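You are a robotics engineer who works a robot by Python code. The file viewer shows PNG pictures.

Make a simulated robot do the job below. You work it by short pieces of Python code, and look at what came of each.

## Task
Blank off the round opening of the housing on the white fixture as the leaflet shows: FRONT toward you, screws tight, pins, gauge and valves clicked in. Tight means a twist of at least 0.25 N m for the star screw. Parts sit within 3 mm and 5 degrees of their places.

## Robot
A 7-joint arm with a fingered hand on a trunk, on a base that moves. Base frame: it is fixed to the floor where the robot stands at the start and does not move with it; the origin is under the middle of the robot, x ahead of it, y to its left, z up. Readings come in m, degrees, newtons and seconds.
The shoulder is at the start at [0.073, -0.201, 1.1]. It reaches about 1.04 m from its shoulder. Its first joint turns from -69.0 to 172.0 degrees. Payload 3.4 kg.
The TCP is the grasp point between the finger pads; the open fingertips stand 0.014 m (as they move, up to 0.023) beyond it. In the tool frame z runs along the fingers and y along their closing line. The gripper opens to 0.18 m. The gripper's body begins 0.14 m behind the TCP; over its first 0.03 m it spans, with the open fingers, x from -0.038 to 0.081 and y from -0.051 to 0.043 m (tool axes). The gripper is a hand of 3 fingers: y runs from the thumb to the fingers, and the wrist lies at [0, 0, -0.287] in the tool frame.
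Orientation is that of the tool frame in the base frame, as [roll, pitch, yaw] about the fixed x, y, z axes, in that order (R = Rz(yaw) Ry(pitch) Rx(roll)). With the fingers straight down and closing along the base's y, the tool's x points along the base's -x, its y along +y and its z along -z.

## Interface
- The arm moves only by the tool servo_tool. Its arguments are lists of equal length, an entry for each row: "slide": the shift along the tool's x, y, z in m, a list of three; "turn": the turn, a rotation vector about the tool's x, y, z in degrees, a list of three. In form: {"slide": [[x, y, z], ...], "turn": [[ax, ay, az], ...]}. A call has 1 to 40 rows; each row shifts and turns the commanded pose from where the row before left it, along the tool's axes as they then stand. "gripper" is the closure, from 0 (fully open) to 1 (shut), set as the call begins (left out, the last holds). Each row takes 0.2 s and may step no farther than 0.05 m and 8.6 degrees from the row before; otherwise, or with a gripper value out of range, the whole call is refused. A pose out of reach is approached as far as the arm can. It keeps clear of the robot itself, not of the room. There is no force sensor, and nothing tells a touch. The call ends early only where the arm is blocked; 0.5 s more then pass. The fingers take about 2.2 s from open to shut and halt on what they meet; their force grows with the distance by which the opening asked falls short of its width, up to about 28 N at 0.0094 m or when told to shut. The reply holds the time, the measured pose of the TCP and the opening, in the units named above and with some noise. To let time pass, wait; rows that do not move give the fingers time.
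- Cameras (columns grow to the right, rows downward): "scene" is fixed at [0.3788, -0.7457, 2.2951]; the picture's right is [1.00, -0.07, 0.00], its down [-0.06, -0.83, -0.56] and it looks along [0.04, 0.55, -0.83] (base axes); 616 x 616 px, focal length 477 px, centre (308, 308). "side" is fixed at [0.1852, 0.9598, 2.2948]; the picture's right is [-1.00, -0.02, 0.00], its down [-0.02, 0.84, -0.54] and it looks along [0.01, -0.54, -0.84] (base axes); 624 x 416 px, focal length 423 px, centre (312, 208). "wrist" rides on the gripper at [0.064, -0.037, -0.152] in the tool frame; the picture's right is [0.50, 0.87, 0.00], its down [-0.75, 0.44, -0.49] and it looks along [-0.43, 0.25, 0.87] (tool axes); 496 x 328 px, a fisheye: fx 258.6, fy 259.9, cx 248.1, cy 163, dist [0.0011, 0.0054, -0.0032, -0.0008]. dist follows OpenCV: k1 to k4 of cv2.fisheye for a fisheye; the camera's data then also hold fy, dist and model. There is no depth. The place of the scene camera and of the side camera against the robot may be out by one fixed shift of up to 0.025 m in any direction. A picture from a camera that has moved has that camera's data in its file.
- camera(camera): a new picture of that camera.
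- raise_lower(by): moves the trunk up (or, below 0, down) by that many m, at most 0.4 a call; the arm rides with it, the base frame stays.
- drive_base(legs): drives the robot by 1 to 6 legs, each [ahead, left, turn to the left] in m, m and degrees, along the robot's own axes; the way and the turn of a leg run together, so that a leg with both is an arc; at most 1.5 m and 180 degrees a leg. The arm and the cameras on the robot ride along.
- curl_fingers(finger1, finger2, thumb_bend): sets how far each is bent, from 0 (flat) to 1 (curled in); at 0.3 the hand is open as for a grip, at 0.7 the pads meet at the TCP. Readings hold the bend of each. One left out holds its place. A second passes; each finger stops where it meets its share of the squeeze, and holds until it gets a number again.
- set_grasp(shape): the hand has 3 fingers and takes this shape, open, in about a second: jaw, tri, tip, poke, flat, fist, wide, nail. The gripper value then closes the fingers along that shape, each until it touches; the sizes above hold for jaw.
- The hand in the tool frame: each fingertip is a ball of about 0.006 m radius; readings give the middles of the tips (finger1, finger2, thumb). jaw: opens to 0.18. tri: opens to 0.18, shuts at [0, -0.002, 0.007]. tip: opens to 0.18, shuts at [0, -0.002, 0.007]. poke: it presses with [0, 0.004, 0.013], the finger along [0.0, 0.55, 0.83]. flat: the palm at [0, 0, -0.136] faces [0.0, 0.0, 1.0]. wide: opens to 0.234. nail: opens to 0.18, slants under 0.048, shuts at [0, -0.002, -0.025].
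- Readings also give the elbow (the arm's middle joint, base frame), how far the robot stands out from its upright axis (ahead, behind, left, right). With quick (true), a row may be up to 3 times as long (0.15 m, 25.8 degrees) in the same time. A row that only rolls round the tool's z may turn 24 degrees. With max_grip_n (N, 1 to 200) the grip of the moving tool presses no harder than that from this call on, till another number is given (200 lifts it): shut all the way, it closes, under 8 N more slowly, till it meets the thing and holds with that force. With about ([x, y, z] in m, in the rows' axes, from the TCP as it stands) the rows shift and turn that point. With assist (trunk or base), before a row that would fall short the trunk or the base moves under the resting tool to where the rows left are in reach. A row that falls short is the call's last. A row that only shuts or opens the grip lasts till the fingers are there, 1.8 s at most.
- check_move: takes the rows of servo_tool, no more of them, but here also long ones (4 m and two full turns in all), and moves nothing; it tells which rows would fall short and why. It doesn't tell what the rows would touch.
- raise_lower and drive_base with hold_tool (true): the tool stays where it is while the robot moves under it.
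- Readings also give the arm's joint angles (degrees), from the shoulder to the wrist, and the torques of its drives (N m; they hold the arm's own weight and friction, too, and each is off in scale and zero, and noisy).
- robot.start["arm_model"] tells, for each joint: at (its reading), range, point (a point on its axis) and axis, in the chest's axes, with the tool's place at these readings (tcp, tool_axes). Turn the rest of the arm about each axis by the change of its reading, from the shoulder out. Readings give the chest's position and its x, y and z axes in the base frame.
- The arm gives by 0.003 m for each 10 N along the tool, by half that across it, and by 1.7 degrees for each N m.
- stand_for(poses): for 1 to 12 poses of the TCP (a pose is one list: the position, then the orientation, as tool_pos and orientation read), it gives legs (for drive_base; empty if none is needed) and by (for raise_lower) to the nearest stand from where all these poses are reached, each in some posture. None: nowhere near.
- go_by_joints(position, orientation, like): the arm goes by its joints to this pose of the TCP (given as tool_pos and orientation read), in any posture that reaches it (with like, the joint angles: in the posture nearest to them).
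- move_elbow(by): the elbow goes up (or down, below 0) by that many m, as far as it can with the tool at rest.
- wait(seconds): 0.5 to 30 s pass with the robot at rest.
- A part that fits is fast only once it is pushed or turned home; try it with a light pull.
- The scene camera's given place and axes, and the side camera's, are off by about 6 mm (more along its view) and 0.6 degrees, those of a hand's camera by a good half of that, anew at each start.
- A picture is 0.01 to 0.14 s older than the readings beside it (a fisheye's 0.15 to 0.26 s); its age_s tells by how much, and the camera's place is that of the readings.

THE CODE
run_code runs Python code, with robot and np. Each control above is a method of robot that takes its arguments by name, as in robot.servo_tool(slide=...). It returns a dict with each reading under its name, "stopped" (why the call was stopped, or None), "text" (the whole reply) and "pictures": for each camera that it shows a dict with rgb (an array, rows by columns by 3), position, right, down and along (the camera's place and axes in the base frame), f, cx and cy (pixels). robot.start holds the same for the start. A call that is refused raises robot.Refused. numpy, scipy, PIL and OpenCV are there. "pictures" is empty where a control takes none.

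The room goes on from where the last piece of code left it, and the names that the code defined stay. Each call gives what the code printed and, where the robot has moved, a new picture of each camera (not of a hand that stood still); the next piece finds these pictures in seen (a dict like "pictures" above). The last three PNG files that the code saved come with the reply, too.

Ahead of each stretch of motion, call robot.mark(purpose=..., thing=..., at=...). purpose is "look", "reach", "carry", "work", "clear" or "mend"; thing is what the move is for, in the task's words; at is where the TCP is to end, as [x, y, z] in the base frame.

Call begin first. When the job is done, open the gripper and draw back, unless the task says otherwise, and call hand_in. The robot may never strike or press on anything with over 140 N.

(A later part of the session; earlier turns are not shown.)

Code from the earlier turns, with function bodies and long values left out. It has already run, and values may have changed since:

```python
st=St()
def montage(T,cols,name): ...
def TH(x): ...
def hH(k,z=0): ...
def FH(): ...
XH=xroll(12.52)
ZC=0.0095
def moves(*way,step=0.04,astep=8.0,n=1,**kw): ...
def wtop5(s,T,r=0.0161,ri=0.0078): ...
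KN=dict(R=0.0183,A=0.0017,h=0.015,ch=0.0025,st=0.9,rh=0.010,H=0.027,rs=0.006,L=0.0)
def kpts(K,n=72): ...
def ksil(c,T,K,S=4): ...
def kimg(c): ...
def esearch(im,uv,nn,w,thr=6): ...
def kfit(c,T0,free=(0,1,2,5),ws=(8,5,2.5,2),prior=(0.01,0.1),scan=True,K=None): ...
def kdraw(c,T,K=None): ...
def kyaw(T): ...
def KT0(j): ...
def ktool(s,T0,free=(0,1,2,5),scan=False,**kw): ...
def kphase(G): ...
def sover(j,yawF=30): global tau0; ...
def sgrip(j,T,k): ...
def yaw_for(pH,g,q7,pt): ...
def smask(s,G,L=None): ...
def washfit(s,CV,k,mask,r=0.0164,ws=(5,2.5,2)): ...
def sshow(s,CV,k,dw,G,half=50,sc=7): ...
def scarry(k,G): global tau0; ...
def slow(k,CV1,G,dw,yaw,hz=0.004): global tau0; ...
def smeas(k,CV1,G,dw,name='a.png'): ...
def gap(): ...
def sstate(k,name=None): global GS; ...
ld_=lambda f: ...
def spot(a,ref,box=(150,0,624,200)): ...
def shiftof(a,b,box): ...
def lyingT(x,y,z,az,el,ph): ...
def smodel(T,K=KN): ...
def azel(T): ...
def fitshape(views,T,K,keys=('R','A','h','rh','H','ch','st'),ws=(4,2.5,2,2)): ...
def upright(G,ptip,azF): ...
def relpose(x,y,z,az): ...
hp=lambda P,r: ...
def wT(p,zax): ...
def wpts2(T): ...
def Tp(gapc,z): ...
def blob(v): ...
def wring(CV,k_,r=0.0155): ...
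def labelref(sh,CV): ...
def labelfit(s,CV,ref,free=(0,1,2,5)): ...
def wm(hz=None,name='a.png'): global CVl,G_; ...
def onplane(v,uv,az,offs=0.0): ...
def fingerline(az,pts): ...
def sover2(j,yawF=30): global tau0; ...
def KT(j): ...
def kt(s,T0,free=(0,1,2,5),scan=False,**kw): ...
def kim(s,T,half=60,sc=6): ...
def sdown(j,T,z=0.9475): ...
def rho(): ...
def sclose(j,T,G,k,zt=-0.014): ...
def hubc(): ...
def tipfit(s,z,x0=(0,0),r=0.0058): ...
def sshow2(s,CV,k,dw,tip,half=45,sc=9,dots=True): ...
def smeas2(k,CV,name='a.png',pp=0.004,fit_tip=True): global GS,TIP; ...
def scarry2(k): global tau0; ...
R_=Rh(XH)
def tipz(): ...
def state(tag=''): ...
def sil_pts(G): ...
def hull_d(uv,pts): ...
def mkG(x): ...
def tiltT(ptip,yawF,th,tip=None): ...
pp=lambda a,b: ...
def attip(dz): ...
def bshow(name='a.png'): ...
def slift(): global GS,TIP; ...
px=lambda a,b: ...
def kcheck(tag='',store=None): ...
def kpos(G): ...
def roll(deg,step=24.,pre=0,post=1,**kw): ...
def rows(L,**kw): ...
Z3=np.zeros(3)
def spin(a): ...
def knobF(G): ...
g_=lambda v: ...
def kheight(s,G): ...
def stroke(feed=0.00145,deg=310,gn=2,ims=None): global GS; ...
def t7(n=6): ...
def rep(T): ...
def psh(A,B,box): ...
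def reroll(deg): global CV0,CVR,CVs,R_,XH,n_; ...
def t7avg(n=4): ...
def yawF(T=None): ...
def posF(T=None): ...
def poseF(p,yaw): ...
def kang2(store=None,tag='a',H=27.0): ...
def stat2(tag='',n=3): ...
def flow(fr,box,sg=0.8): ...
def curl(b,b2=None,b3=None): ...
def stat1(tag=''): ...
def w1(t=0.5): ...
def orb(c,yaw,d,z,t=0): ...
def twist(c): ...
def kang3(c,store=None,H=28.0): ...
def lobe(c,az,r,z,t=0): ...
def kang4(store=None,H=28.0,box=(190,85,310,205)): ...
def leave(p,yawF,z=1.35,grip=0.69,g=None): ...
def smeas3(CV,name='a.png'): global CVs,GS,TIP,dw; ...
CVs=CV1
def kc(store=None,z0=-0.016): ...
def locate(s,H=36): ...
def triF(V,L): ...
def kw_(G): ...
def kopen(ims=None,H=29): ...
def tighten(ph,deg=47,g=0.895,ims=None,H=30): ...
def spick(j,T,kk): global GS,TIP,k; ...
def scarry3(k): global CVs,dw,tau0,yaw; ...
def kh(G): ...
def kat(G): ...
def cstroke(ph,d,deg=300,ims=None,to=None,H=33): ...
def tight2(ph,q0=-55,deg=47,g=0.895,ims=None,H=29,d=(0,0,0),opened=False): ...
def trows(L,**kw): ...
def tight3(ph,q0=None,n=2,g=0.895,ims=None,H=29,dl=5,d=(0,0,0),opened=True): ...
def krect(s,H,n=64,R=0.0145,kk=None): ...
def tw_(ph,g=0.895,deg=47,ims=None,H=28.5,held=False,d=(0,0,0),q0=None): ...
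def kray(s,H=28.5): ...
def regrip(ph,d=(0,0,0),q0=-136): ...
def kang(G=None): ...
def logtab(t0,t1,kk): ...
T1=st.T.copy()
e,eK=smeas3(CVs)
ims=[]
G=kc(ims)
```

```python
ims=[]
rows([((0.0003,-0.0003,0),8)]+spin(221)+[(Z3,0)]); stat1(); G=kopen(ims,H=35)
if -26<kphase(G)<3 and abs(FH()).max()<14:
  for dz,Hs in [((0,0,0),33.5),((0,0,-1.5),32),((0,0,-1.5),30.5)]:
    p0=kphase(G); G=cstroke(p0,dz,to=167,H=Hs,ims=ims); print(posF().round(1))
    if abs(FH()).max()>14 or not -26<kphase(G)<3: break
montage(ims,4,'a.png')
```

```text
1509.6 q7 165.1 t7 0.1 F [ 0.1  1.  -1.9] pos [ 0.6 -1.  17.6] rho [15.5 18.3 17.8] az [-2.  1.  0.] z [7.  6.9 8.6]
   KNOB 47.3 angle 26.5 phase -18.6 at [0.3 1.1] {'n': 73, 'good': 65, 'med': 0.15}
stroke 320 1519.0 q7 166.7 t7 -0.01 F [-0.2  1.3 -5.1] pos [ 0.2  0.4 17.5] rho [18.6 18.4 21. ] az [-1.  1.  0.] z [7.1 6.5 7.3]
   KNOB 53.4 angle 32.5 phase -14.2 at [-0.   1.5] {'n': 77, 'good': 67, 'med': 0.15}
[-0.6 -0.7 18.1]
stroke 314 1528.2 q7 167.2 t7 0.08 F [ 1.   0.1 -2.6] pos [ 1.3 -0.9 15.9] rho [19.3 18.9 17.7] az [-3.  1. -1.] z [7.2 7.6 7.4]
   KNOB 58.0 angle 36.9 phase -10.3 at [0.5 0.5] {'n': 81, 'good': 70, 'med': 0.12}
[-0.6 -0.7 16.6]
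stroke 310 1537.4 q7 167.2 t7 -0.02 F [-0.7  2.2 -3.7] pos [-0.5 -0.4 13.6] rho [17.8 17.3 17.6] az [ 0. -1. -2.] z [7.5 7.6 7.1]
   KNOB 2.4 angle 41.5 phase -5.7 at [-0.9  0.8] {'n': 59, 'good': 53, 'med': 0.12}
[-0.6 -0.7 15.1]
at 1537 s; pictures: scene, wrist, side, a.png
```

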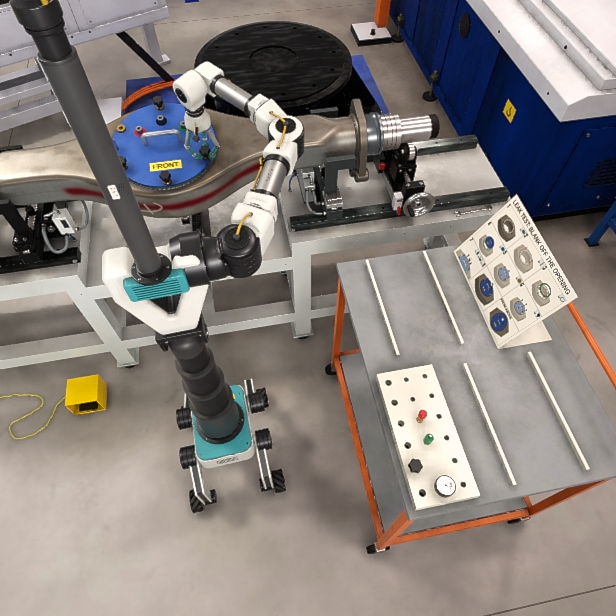

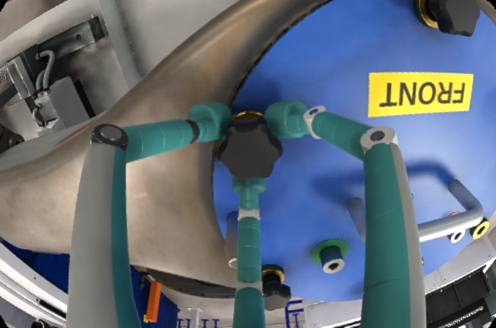

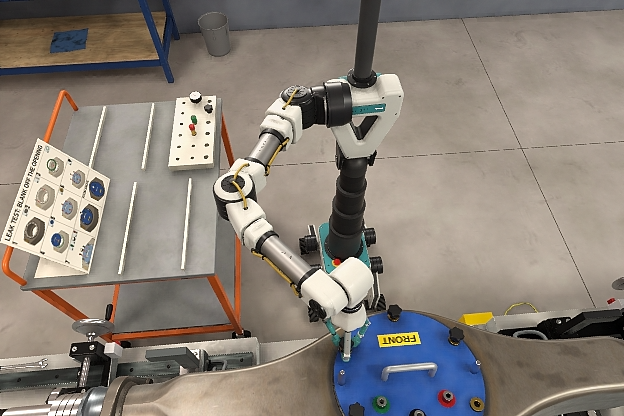

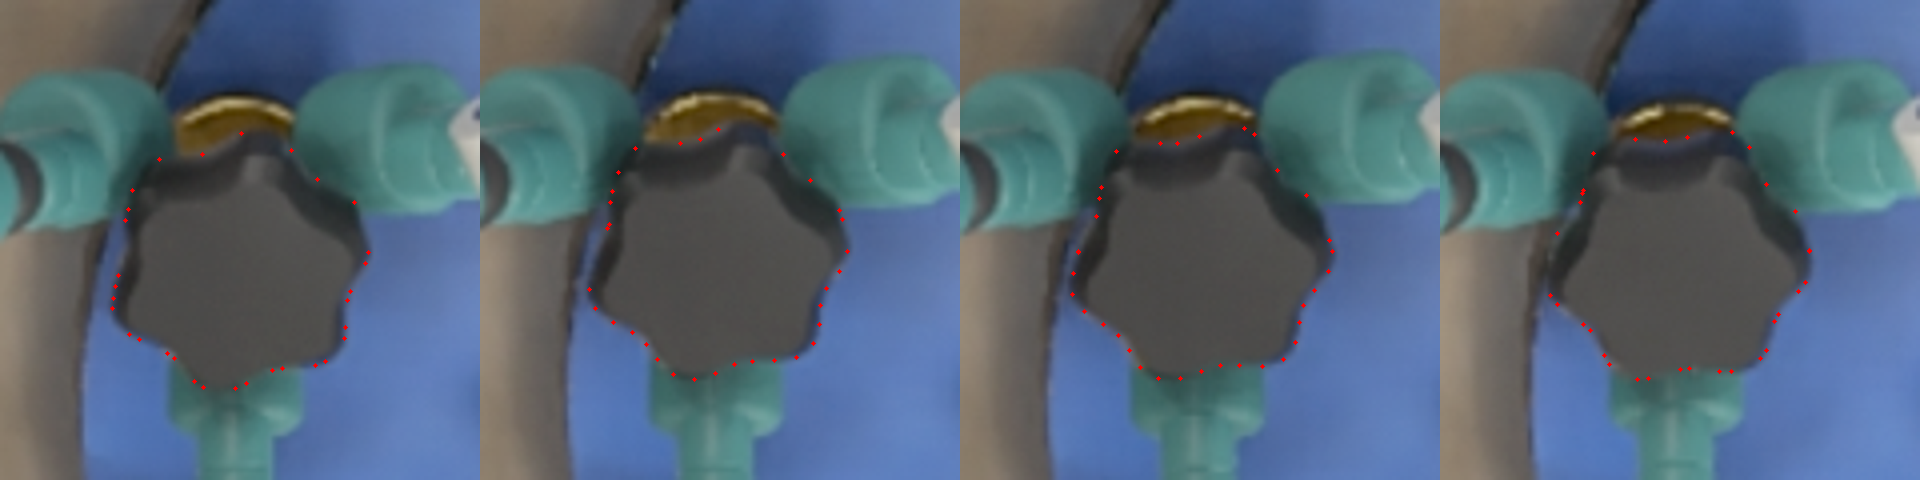

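```python
ims=[]
G=cstroke(kphase(G),(0,0.7,-2.2),to=167,H=29,ims=ims); print(posF().round(1)); montage(ims,1,'a.png')
```

```text
stroke 305 1546.9 q7 167.1 t7 0.01 F [ 0.2  0.4 -7. ] pos [-0.6  1.  10.8] rho [18.2 15.1 16.6] az [ 3. -0. -0.] z [7.  7.8 6.4]
   KNOB 54.4 angle 33.5 phase -13.6 at [-1.6  0.7] {'n': 64, 'good': 53, 'med': 0.17}
[-0.6  0.  12.9]
at 1547 s; pictures: scene, wrist, side, a.png
```

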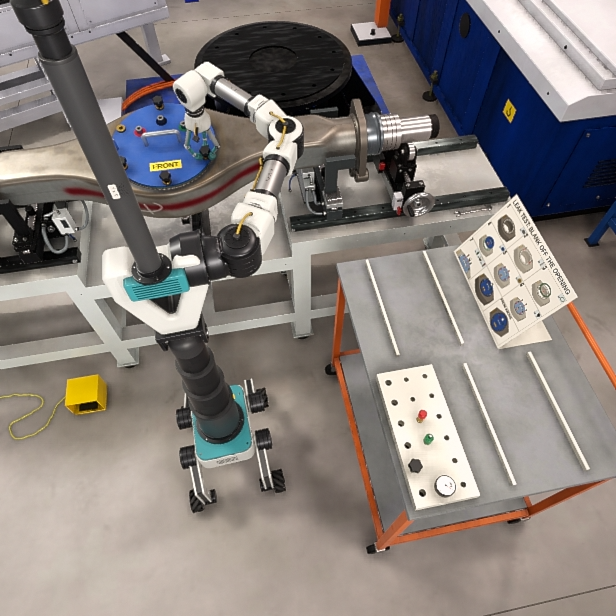

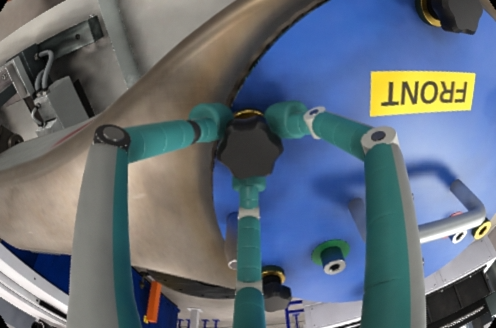

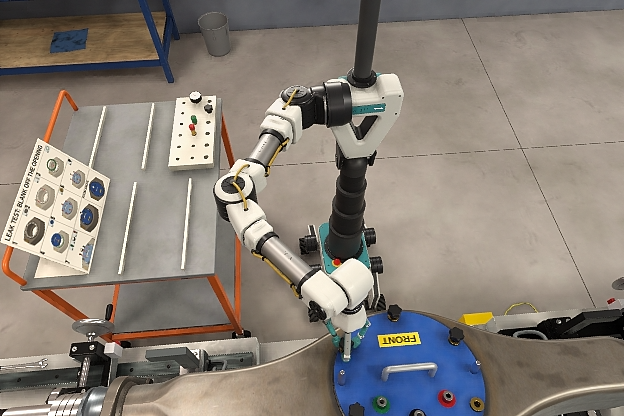

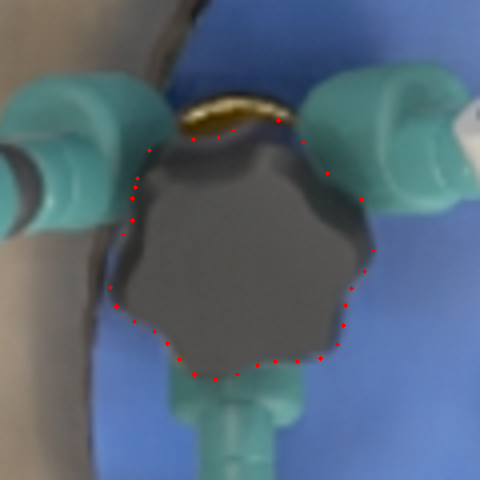

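```python
ims=[]; A=[kang(G)]
regrip(kphase(G),(-0.3,0.4,-0.3),q0=-20)
rows([(Z3,0)]*2+spin(47),gripper=0.895,max_grip_n=200); stat1('twist'); rows([(Z3,0)]*4,gripper=0.76); G=kopen(ims,27.5); A.append(kang(G)); print('  step',round((A[-1]-A[-2]+10)%60-10,1))
for i in range(3):
    G=tw_(kphase(G),q0=10,ims=ims,H=27.5); A.append(kang(G)); sp=(A[-1]-A[-2]+10)%60-10; print('  step',round(sp,1))
    if abs(FH()).max()>12 or sp<2: break
montage(ims,4,'a.png')
```

```text
twist 1557.4 q7 19.9 t7 0.19 F [-9.3 -1.7 -9.1] pos [-5.9 -1.3  8.8] rho [18.1 11.5 14.9] az [-3. -2. -4.] z [7.2 6.  7.5]
   KNOB 7.4 angle 46.3 phase 26.1 at [-0.8  0.1] {'n': 95, 'good': 72, 'med': 0.22}
  step 13.0
twist 1564.2 q7 32.5 t7 0.35 F [ -5.7   1.2 -13.8] pos [-0.9  0.9 10. ] rho [12.7 12.4 15.2] az [ -4. -19.   1.] z [6.1 4.9 6. ]
   KNOB 35.7 angle 14.6 phase -18.9 at [-1.4 -0.4] {'n': 90, 'good': 71, 'med': 0.27}
  step 28.2
twist 1570.8 q7 60.7 t7 0.32 F [-10.6   6.9 -13.5] pos [-4.8  5.   7.7] rho [16.9  8.4 11.3] az [-20. -18.   1.] z [5.3 4.2 6.3]
   KNOB 54.2 angle 33.1 phase -28.3 at [-3.4  0.6] {'n': 106, 'good': 68, 'med': 0.39}
  step 18.5
twist 1577.2 q7 79.3 t7 0.12 F [ -7.9   6.6 -10.4] pos [-2.9  2.  11.5] rho [18.7 12.3 16.9] az [-2.  2. -2.] z [7.9 6.2 6.7]
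   KNOB 7.8 angle 46.8 phase 26.6 at [-1.8  1. ] {'n': 103, 'good': 83, 'med': 0.25}
  step 13.6
at 1579 s; pictures: scene, wrist, side, a.png
```

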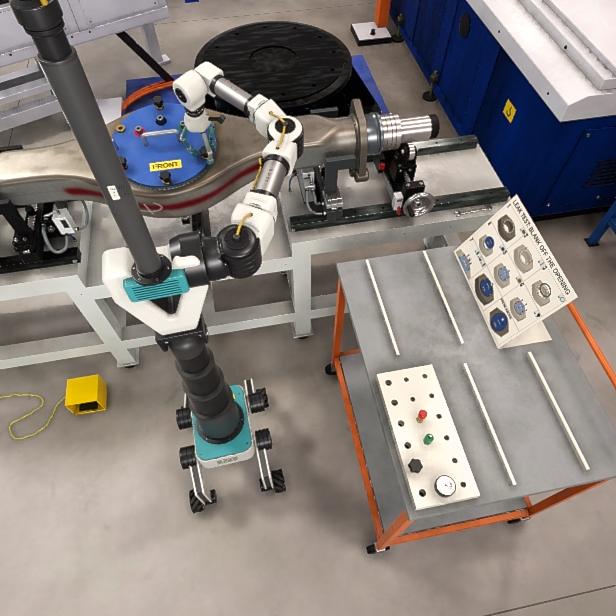

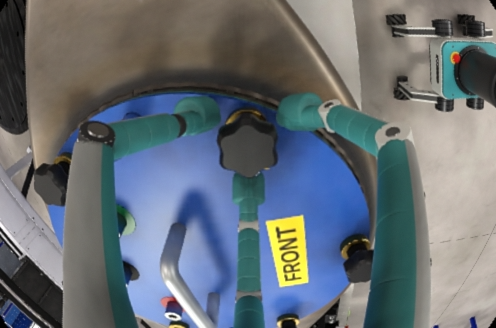

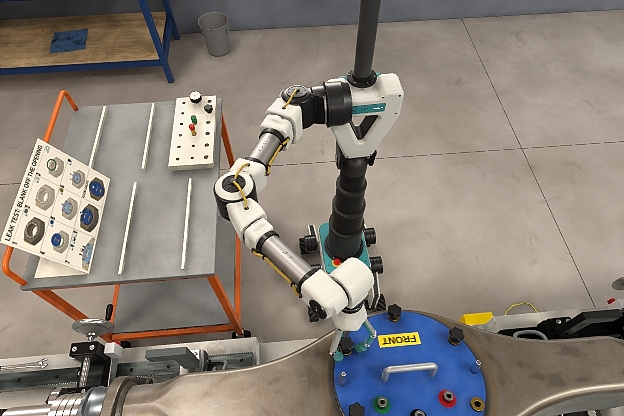

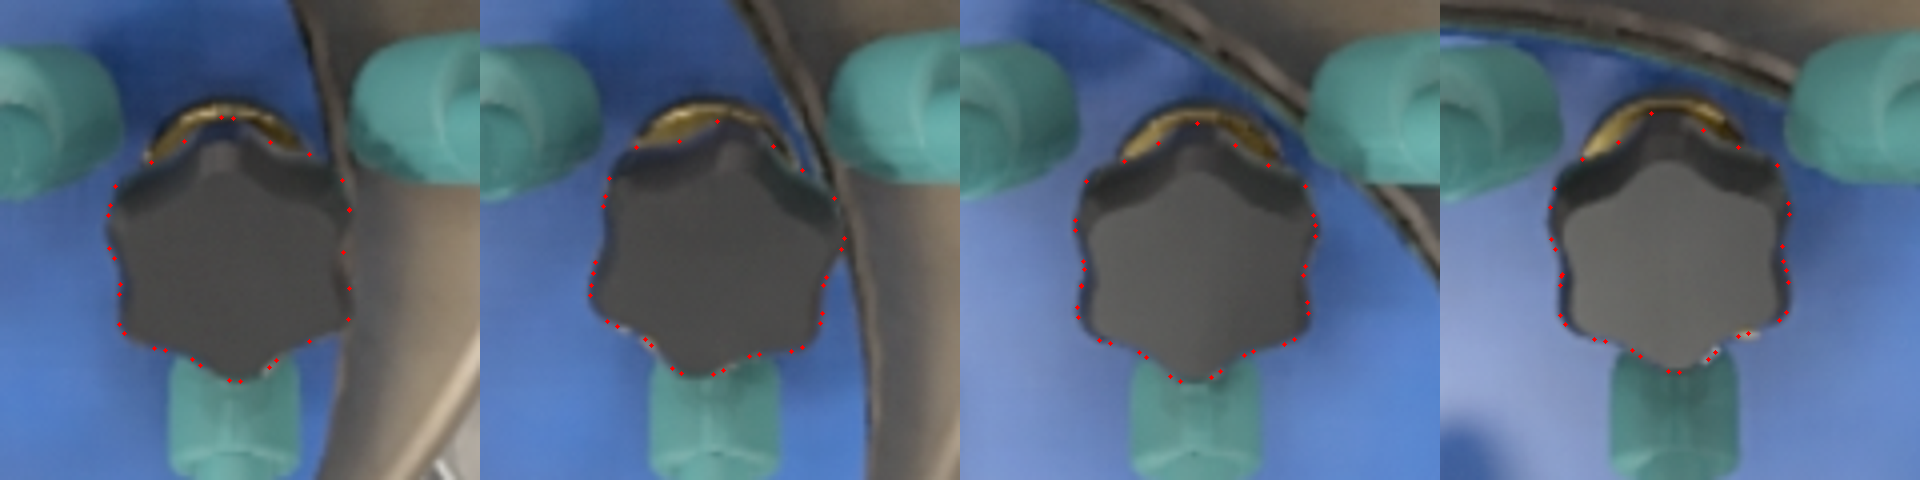

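```python
ims=[]
for i in range(4):
    G=tw_(kphase(G),q0=5,ims=ims,H=27.5); A.append(kang(G)); sp=(A[-1]-A[-2]+15)%60-15; print('  step',round(sp,1))
    if abs(FH()).max()>12 or sp<3: break
montage(ims,4,'a.png')
```

```text
twist 1584.2 q7 32.8 t7 0.49 F [-11.    1.6 -15.4] pos [-4.9  1.5  8.6] rho [15.3 10.1 11.6] az [-22. -38.   0.] z [3.8 4.1 4.8]
   KNOB 28.6 angle 7.6 phase -26.3 at [-2.2  0.2] {'n': 101, 'good': 63, 'med': 0.3}
  step 20.7
twist 1590.6 q7 53.9 t7 0.18 F [ -9.    4.6 -11.3] pos [-6.4  0.2 10.4] rho [17.2 11.2 15.9] az [2. 7. 1.] z [6.6 6.  6.8]
   KNOB 39.0 angle 18.1 phase 23.6 at [-2.3  0.2] {'n': 101, 'good': 86, 'med': 0.24}
  step 10.5
twist 1597.1 q7 65.2 t7 -0.08 F [ 0.9 -0.6 -9.4] pos [4.2 0.5 9.7] rho [12.5 14.7 15. ] az [-24.   3.   0.] z [6.6 5.7 5.7]
   KNOB 35.8 angle 14.8 phase 9.6 at [-2.4  0.4] {'n': 105, 'good': 70, 'med': 0.33}
  step -3.3
at 1599 s; pictures: scene, wrist, side, a.png
```

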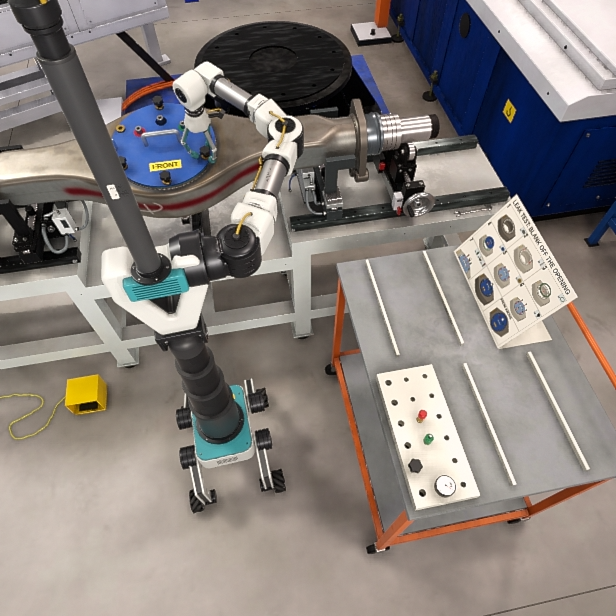

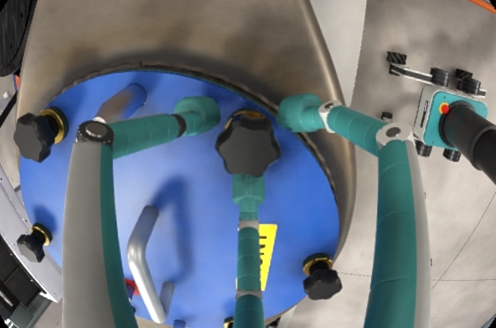

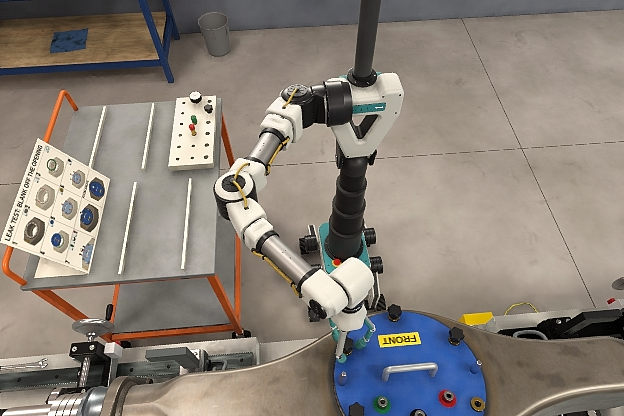

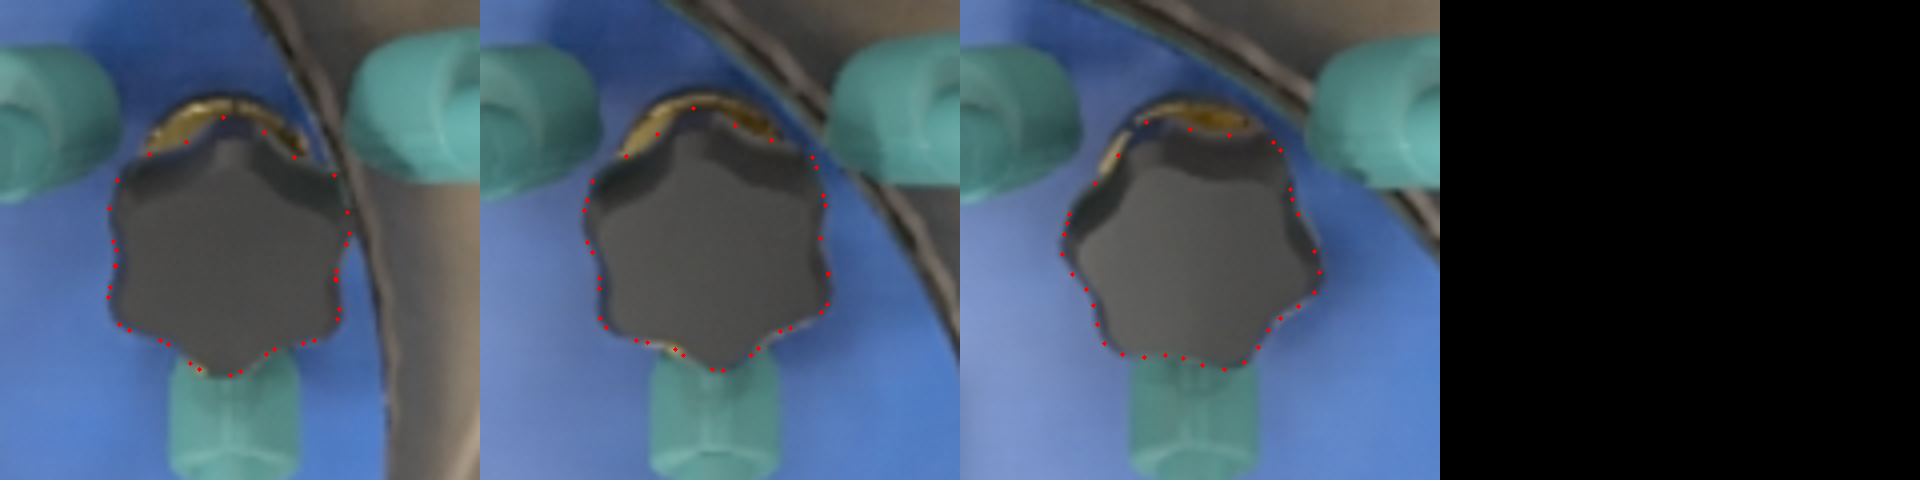

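```python
ims=[]
for i in range(3):
    G=tw_(kphase(G),q0=5,ims=ims,H=27.5,deg=44,d=(-0.5,0,-0.3) if i==0 else (0,0,0)); A.append(kang(G)); sp=(A[-1]-A[-2]+15)%60-15; print('  step',round(sp,1))
    if abs(FH()).max()>12 or (sp<3 and i>0): break
montage(ims,4,'a.png')
```

```text
twist 1603.2 q7 58.1 t7 0.07 F [-4.5  2.2 -9. ] pos [-1.7  0.7  8.6] rho [16.5 15.2 15.8] az [ 1. -0. -0.] z [7.6 6.8 7.1]
   KNOB 36.0 angle 14.8 phase 16.1 at [-1.6  1.2] {'n': 97, 'good': 73, 'med': 0.22}
  step 0.2
twist 1609.5 q7 58.4 t7 0.21 F [-11.6   5.1  -9.7] pos [-8.2  1.6 11.4] rho [19.7  9.9 15.7] az [-2. -2. -2.] z [7.5 7.4 8. ]
   KNOB 40.8 angle 19.7 phase 21.0 at [-1.4 -0.1] {'n': 100, 'good': 67, 'med': 0.31}
  step 4.9
twist 1615.8 q7 63.1 t7 0.09 F [-1.4  2.2 -7.2] pos [0.4 1.8 9.6] rho [13.4 16.1 14.2] az [-18.   1.  -1.] z [5.7 5.3 6.8]
   KNOB 34.6 angle 13.5 phase 9.7 at [-0.9  1.1] {'n': 104, 'good': 68, 'med': 0.37}
  step -6.2
at 1618 s; pictures: scene, wrist, side, a.png
```

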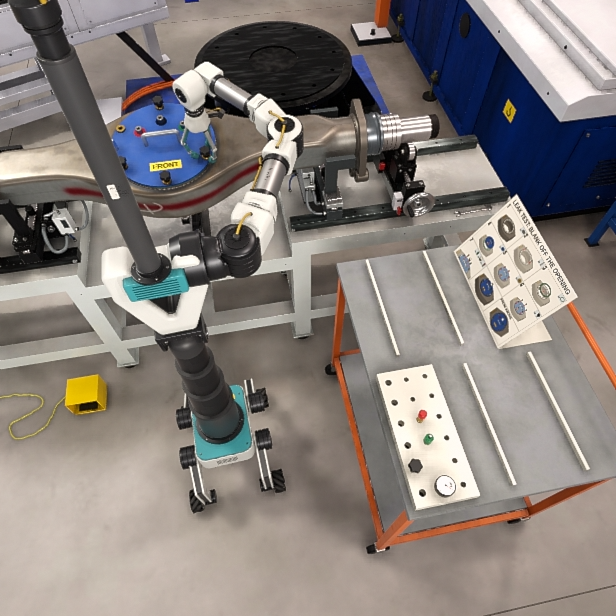

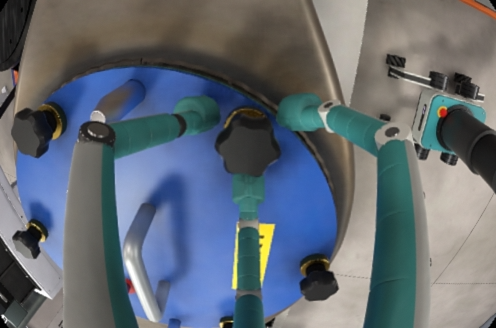

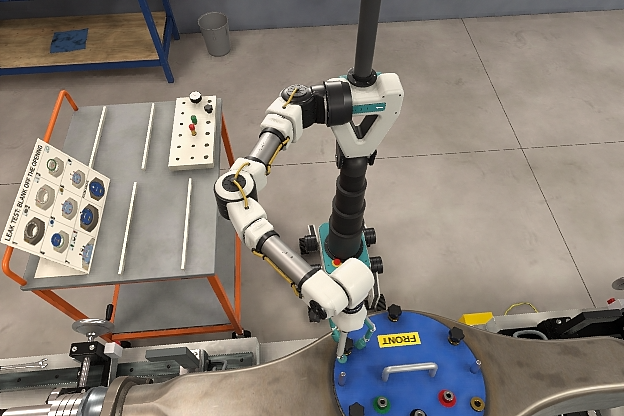

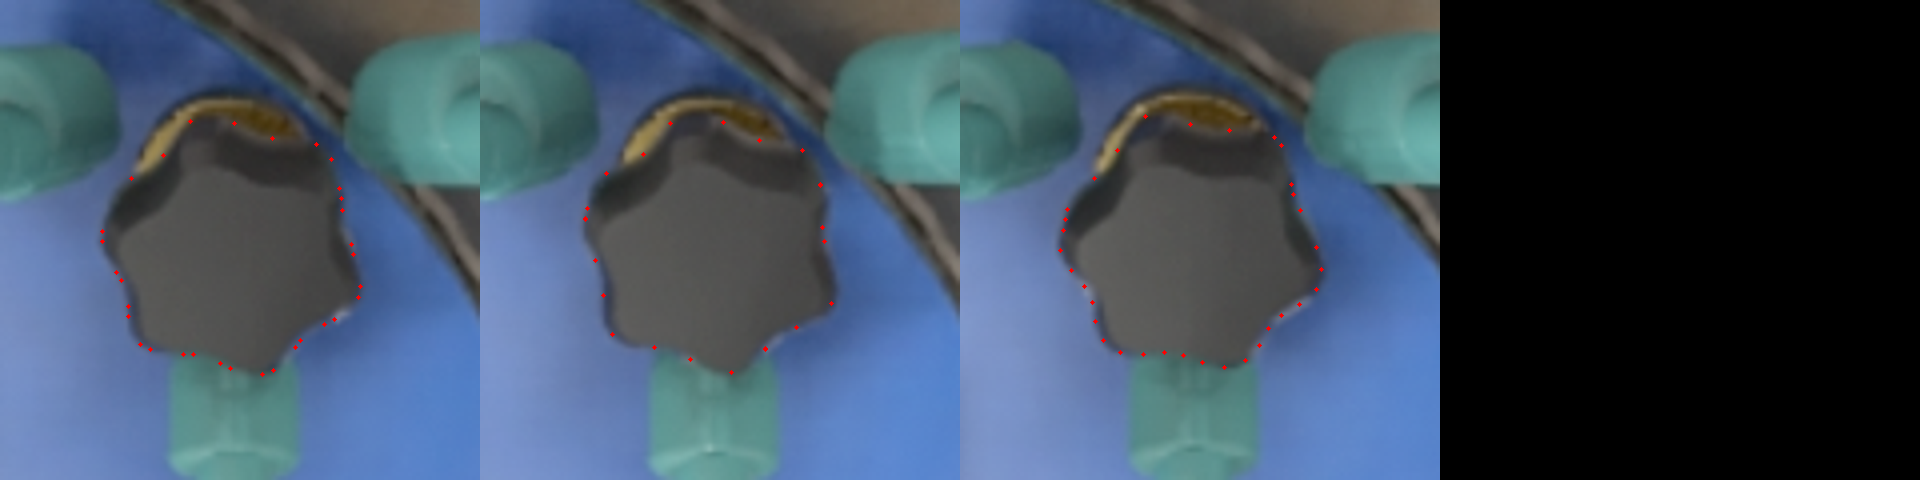

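```python
ims=[]
for i in range(2):
    G=tw_(kphase(G),q0=-40,ims=ims,H=27.5,deg=44); A.append(kang(G)); sp=(A[-1]-A[-2]+15)%60-15; print('  step',round(sp,1))
    if abs(FH()).max()>12 or sp<3: break
montage(ims,4,'a.png')
```

```text
twist 1623.1 q7 -2.8 t7 0.1 F [-2.8 -0.8 -8.1] pos [-2.3  0.6  9.7] rho [15.  13.  14.8] az [-5. -9.  3.] z [4.9 5.7 7.1]
   KNOB 7.2 angle 46.2 phase -11.2 at [-1.7 -0.6] {'n': 96, 'good': 68, 'med': 0.31}
  step 32.6
twist 1629.0 q7 30.2 t7 0.42 F [-10.6   2.9 -14.9] pos [-5.8 -0.6  8.6] rho [17.2  9.9 13. ] az [-33. -34.  -2.] z [5.  4.4 6. ]
   KNOB 18.1 angle 57.1 phase 26.6 at [-1.8 -0.8] {'n': 96, 'good': 67, 'med': 0.32}
  step 10.9
at 1631 s; pictures: scene, wrist, side, a.png
```

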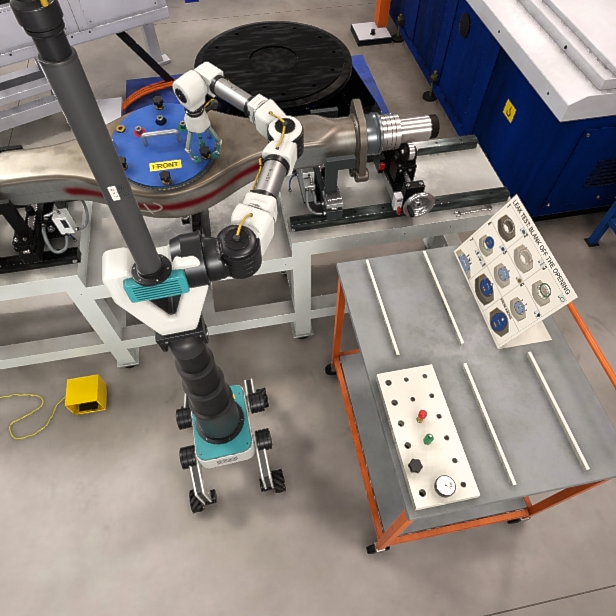

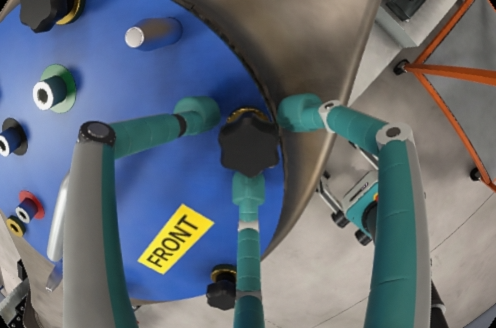

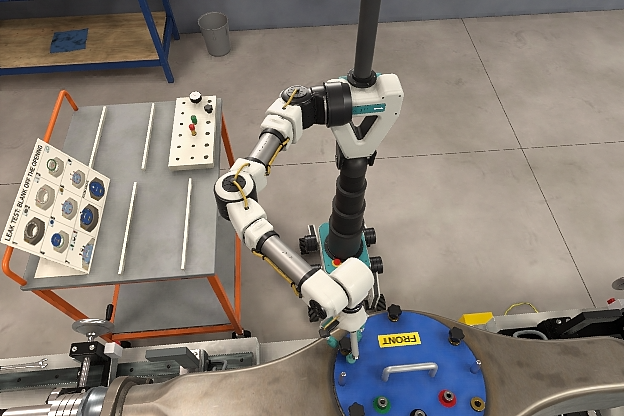

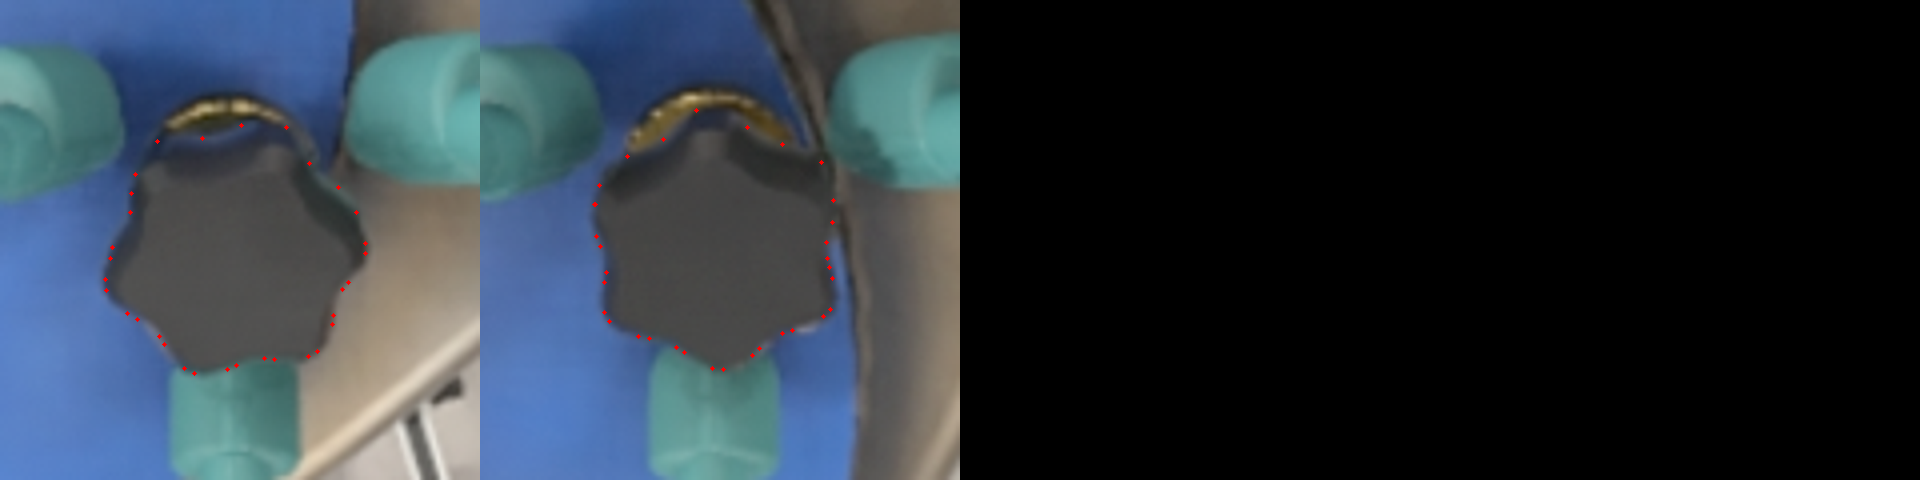

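```python
print(KN)
def logtab2(kk,t0=0,t1=1e9):
    P0=(TH(XH)@np.r_[hH(kk,ZC+0.008),1])[:3]
    for r in st.log:
        if t0<=r['time_s']<=t1:
            tp=np.array(r['fingertips']); p=R_.T@(np.array(r['tool_pos'])-P0)*1000; rh=np.hypot(tp[:,0],tp[:,1])*1000
            if np.hypot(*p[:2])<25 and p[2]<42 and rh.mean()<27.3:
                az=(np.degrees(np.arctan2(tp[:,1],tp[:,0]))-[30,150,-90]+180)%360-180
                print('%.0f q%.0f t%.2f p%.0f,%.0f,%.1f r%.0f,%.0f,%.0f a%.0f,%.0f'%(r['time_s'],r['joint angles'][6],r['joint torques'][6],*p,*rh,*az[:2]))
logtab2(3,500)
```

```text
{'R': 0.0181, 'A': 0.0016, 'h': 0.011, 'ch': 0.0001, 'st': 0.999, 'rh': 0.011, 'H': 0.027, 'rs': 0.006, 'L': 0.0}
642 q-158 t-0.01 p-2,-1,33.8 r17,14,14 a2,-0
644 q-158 t0.05 p-0,-3,27.8 r6,0,9 a36,154
683 q-156 t0.00 p-1,-7,38.4 r17,19,18 a1,1
684 q-156 t0.08 p-1,-6,33.7 r17,17,17 a1,-1
686 q-157 t0.04 p-4,-2,28.5 r17,16,17 a-2,2
688 q-156 t0.09 p-2,-4,26.4 r17,16,16 a-2,2
689 q-156 t0.07 p-2,-4,20.2 r16,16,16 a2,-3
690 q-157 t0.03 p-3,-4,19.2 r16,17,16 a2,2
691 q-157 t0.05 p-2,-3,19.3 r16,18,16 a2,-2
692 q-127 t0.10 p-4,-3,15.7 r17,18,17 a-3,1
694 q-37 t0.04 p-3,-2,16.5 r19,18,17 a-3,0
702 q-145 t0.01 p-2,-1,38.9 r22,22,20 a1,2
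703 q-115 t0.15 p-1,0,37.0 r21,22,20 a0,1
705 q-24 t0.08 p-2,1,36.8 r21,20,20 a0,1
707 q155 t0.07 p-2,-2,37.4 r19,21,20 a-3,-2
714 q-155 t0.03 p-0,0,32.5 r23,23,22 a-3,2
717 q155 t0.04 p-1,-0,34.0 r20,21,21 a-1,-1
723 q-156 t0.02 p-2,-0,32.5 r22,23,21 a-2,0
726 q154 t0.04 p-2,0,34.5 r22,23,21 a1,-2
732 q-150 t-0.05 p-1,-1,33.5 r22,22,20 a0,2
736 q159 t0.11 p-1,-1,30.9 r21,22,20 a1,2
742 q-146 t0.00 p-1,-1,27.1 r22,23,22 a2,0
744 q-43 t-0.03 p-2,-1,29.2 r20,19,19 a-3,-0
746 q58 t0.05 p-3,0,31.4 r21,19,22 a-1,-0
747 q160 t-0.04 p-6,-2,30.3 r18,24,22 a3,-11
756 q55 t0.02 p-1,-0,34.1 r19,19,19 a-1,2
764 q59 t0.13 p-3,-1,37.3 r15,15,17 a-3,-3
765 q64 t0.11 p-3,-1,36.9 r15,15,18 a-3,-3
767 q69 t0.09 p-0,-1,37.3 r10,11,13 a4,1
776 q61 t0.03 p-1,4,25.8 r20,20,19 a1,1
780 q67 t0.05 p-2,4,25.3 r21,20,20 a-4,1
782 q73 t0.13 p-2,3,23.7 r21,20,21 a-4,1
784 q79 t0.15 p-2,5,24.8 r23,21,21 a-4,-1
786 q84 t0.22 p-2,4,25.8 r21,19,20 a-4,-5
788 q91 t0.23 p-2,5,26.3 r23,18,20 a-7,-7
796 q74 t0.06 p1,3,12.1 r19,17,17 a1,-0
800 q82 t0.13 p-1,3,11.8 r17,17,17 a-8,2
802 q90 t0.07 p0,3,11.9 r19,17,18 a-6,3
805 q98 t0.22 p0,5,12.4 r18,17,17 a-8,0
807 q106 t0.19 p0,4,12.2 r18,17,17 a-8,0
809 q114 t0.07 p0,4,11.3 r19,17,19 a-9,1
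817 q122 t0.29 p-0,5,10.5 r19,14,15 a-13,-1
822 q130 t0.12 p1,2,12.3 r17,16,17 a-2,2
825 q138 t-0.01 p-0,3,14.1 r19,18,19 a-3,-2
827 q146 t0.16 p0,6,14.3 r20,17,18 a2,-1
837 q60 t-0.15 p6,13,5.0 r9,17,1 a-32,125
841 q76 t0.05 p-3,1,15.6 r26,25,26 a1,-3
842 q76 t0.05 p-1,2,12.7 r17,17,19 a0,-5
844 q76 t0.01 p-2,1,12.9 r17,18,18 a0,-1
844 q76 t0.05 p-2,1,12.8 r17,18,19 a0,-1
846 q91 t0.07 p-3,2,12.3 r17,18,20 a0,-1
847 q91 t0.09 p-3,2,12.4 r17,18,20 a0,-1
847 q91 t0.11 p-3,2,12.4 r17,18,20 a0,-1
850 q106 t0.07 p-2,1,13.0 r17,18,20 a0,-1
850 q106 t0.10 p-2,1,13.1 r17,18,20 a0,-1
850 q106 t0.06 p-2,1,13.2 r17,18,20 a0,-1
855 q121 t0.17 p-2,1,9.9 r18,18,18 a2,-1
856 q121 t0.06 p-1,1,12.4 r18,19,18 a-1,0
856 q121 t0.11 p-1,1,12.5 r18,19,18 a-1,0
859 q136 t0.11 p-1,2,10.7 r18,19,19 a-1,0
859 q136 t0.13 p-1,1,11.0 r18,19,19 a-1,0
860 q136 t0.10 p-1,1,11.0 r18,19,19 a-1,0
862 q145 t0.12 p-0,1,12.1 r18,19,19 a-1,0
862 q145 t0.09 p-1,1,12.1 r18,19,18 a-1,0
863 q145 t0.07 p-1,1,11.2 r18,19,18 a-1,0
864 q156 t0.12 p-0,2,10.1 r18,17,18 a-1,1
865 q156 t0.08 p-3,2,12.2 r18,17,19 a-1,1
865 q156 t0.07 p-3,2,12.5 r18,17,19 a-1,1
876 q-102 t0.04 p-1,-1,15.6 r20,19,20 a0,2
876 q-102 t0.00 p-1,-1,15.6 r20,20,20 a0,-2
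877 q-83 t0.06 p-1,-2,16.2 r20,19,20 a-5,-3
878 q-83 t0.08 p-1,-2,17.0 r21,19,20 a-3,-3
879 q-83 t0.11 p-1,-2,16.4 r20,19,20 a-3,-3
881 q-62 t-0.10 p0,1,17.6 r18,18,20 a1,3
882 q-62 t-0.05 p-1,0,16.7 r18,18,21 a4,3
883 q-62 t-0.17 p-1,-0,17.1 r21,18,21 a2,3
884 q-45 t0.06 p-1,-1,17.3 r20,18,20 a1,2
885 q-45 t0.00 p-1,-1,17.1 r20,19,20 a1,2
886 q-45 t0.03 p-2,-1,16.3 r18,18,19 a1,2
887 q-45 t0.03 p-2,0,14.7 r18,18,18 a0,2
888 q-46 t0.06 p-2,0,15.4 r17,16,18 a-1,1
889 q-37 t0.06 p-2,-2,15.5 r18,17,18 a-2,-3
890 q-37 t0.05 p-3,-1,16.7 r18,16,20 a-2,-2
891 q-38 t0.14 p-1,-0,16.3 r17,17,18 a1,0
892 q-30 t0.07 p-2,-2,16.0 r19,17,18 a-6,0
893 q-30 t0.15 p-3,-2,15.4 r19,17,18 a-6,0
894 q-30 t0.17 p-3,-2,15.7 r17,17,18 a-6,0
896 q-22 t0.10 p-4,-2,15.5 r18,16,18 a-5,-4
897 q-22 t0.14 p-3,-1,14.3 r18,16,18 a-2,-4
898 q-22 t0.15 p-3,-2,14.1 r17,15,17 a-5,-6
905 q-42 t-0.02 p-3,-1,28.8 r21,17,18 a1,-0
906 q-42 t0.10 p-2,-1,25.1 r22,19,20 a2,2
908 q-42 t0.04 p-2,-1,24.9 r22,19,20 a2,-0
910 q-32 t0.06 p-3,-3,22.9 r23,19,20 a-2,-2
911 q-32 t0.10 p-3,-3,23.0 r23,20,21 a-2,0
912 q-32 t0.06 p-3,-1,22.3 r23,21,21 a-2,-0
914 q-22 t0.07 p-4,0,21.4 r25,22,21 a-3,2
916 q-22 t0.09 p-3,-0,21.7 r25,20,23 a-3,1
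917 q-22 t0.04 p-5,-1,24.4 r24,17,16 a-11,13
933 q-43 t-0.01 p-2,-1,20.3 r27,27,27 a-2,2
934 q-55 t-0.02 p-2,-1,20.5 r27,27,27 a-2,2
935 q-55 t-0.02 p-2,-1,21.8 r23,22,22 a-0,-0
935 q-55 t0.04 p-2,-1,20.7 r23,22,21 a-0,-0
936 q-55 t0.00 p-2,-1,20.9 r23,22,22 a-0,-0
936 q-55 t0.08 p-2,-1,21.0 r23,22,22 a-0,-0
942 q-55 t0.04 p-3,-1,25.3 r21,19,18 a2,0
942 q-55 t0.06 p-3,-1,25.2 r21,19,18 a-1,-2
944 q-45 t0.12 p-3,-1,25.0 r22,19,18 a-7,-2
944 q-45 t0.11 p-2,-3,25.6 r22,19,18 a-7,-2
946 q-36 t0.14 p-2,-3,25.9 r24,20,19 a-5,-5
946 q-36 t0.09 p-5,-2,24.7 r24,19,17 a-5,10
960 q-15 t0.02 p-1,-1,39.6 r9,9,9 a-0,-7
966 q-5 t-0.02 p-12,17,28.3 r16,15,2 a-1,-1
967 q-5 t0.01 p-11,17,27.9 r15,15,3 a-4,-1
971 q-4 t0.07 p-8,8,27.9 r15,15,8 a-4,-1
972 q-4 t0.09 p-3,11,27.9 r15,15,9 a-4,-1
974 q-5 t0.01 p1,13,28.9 r15,15,10 a-4,-1
983 q-7 t0.04 p-0,0,33.7 r19,19,18 a2,-0
984 q-7 t-0.03 p-0,1,29.8 r18,18,17 a3,2
985 q5 t0.09 p-5,1,28.5 r22,16,15 a-16,-22
986 q17 t0.05 p-8,-1,27.0 r27,15,15 a-34,-51
987 q29 t0.14 p-13,1,25.4 r31,16,13 a-43,-68
993 q-8 t-0.02 p10,9,41.4 r15,16,1 a2,-2
1002 q-18 t0.32 p-4,-0,8.9 r15,12,14 a-8,-8
1006 q-18 t0.18 p-2,0,10.2 r17,16,20 a-2,-4
1008 q5 t-0.01 p1,2,11.9 r17,18,16 a-2,0
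1013 q56 t0.18 p-7,2,12.3 r18,13,16 a4,2
at 1631 s; pictures: none, as the robot has not moved
```

```python
ims=[]; print(posF())
ph=kphase(G); back=ph-60
rows([((-0.0004,-0.0004,0.003),-4)]+spin(back+4)); rows([(Z3,0)]*2,gripper=0.875,max_grip_n=2); stat1('light')
rows([((0,0,0.002),0)]*3+[(Z3,0)],gripper=0.885,max_grip_n=200); stat1('pull'); G=kopen(ims,27.5); print(posF()); montage(ims,4,'a.png')
```

```text
[-1.4179  0.4148 12.3179]
light 1633.5 q7 -3.0 t7 0.05 F [ -1.1  -0.2 -10.1] pos [-1.6  0.5 11.7] rho [17.6 16.  16.7] az [-2.  1. -1.] z [7.5 6.3 6.9]
pull 1635.1 q7 -2.7 t7 0.06 F [ -1.4  -0.8 -17.8] pos [-0.5 -0.  15.3] rho [15.7 15.3 15.5] az [ 0. -2. -3.] z [7.1 7.5 7.3]
   KNOB 18.1 angle 57.6 phase 0.3 at [-0.1 -0.8] {'n': 55, 'good': 53, 'med': 0.23}
[-1.8179  0.0148 21.3179]
at 1636 s; pictures: scene, wrist, side, a.png
```

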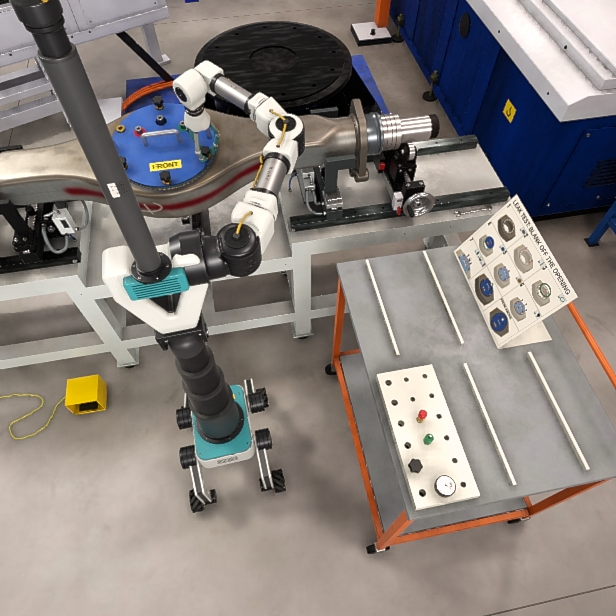

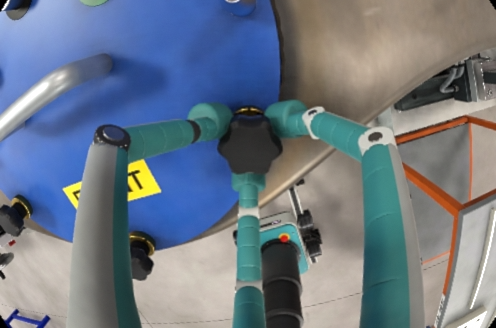

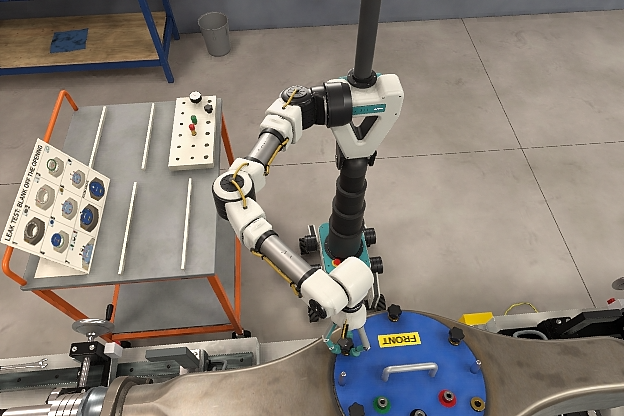

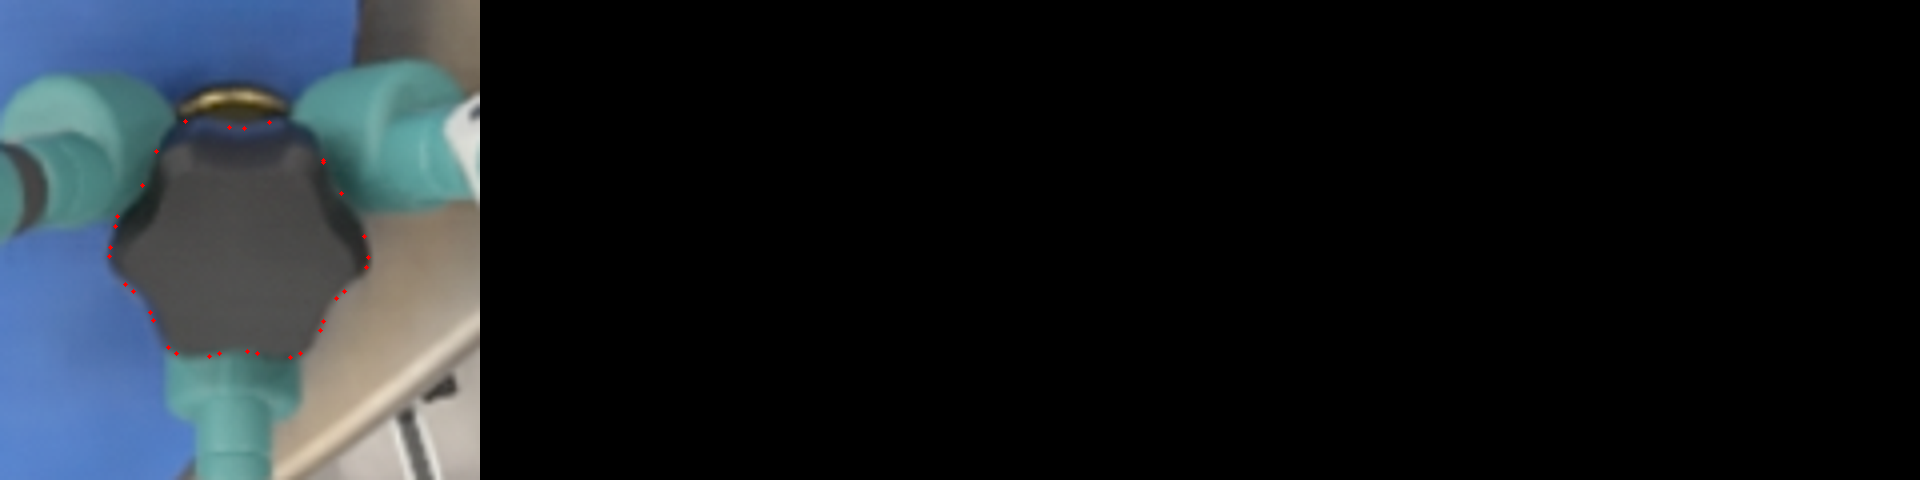

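```python
ims=[]
for i in range(3):
    rows([(Z3,11)]); stat1('+%d'%(11*(i+1))); G=kopen(ims,27.5)
    if abs(FH()[:2]).max()>14: break
montage(ims,4,'a.png')
```

```text
+11 1639.6 q7 8.4 t7 0.05 F [ -3.2  -0.  -14.2] pos [-3.4 -0.1 18. ] rho [20.6 18.7 19.1] az [-4. -4. -0.] z [8.6 8.3 8.4]
   KNOB 18.0 angle 57.3 phase -11.1 at [-1.6  0.3] {'n': 64, 'good': 45, 'med': 0.22}
+22 1641.5 q7 19.1 t7 0.11 F [ -5.3   0.5 -14.3] pos [-3. -0. 17.] rho [20.6 18.7 19.9] az [-4. -4. -1.] z [8.6 8.3 8.3]
   KNOB 17.8 angle 57.0 phase -22.1 at [-1.3  0.2] {'n': 62, 'good': 50, 'med': 0.21}
+33 1643.5 q7 30.1 t7 0.15 F [ -8.7   3.3 -15.8] pos [-4.3  1.9 19.5] rho [22.6 18.1 19.9] az [-8. -1. -1.] z [10.2  7.5  8.3]
   KNOB 18.8 angle 58.1 phase 28.0 at [-2.  -0.2] {'n': 70, 'good': 42, 'med': 0.38}
at 1644 s; pictures: scene, wrist, side, a.png
```

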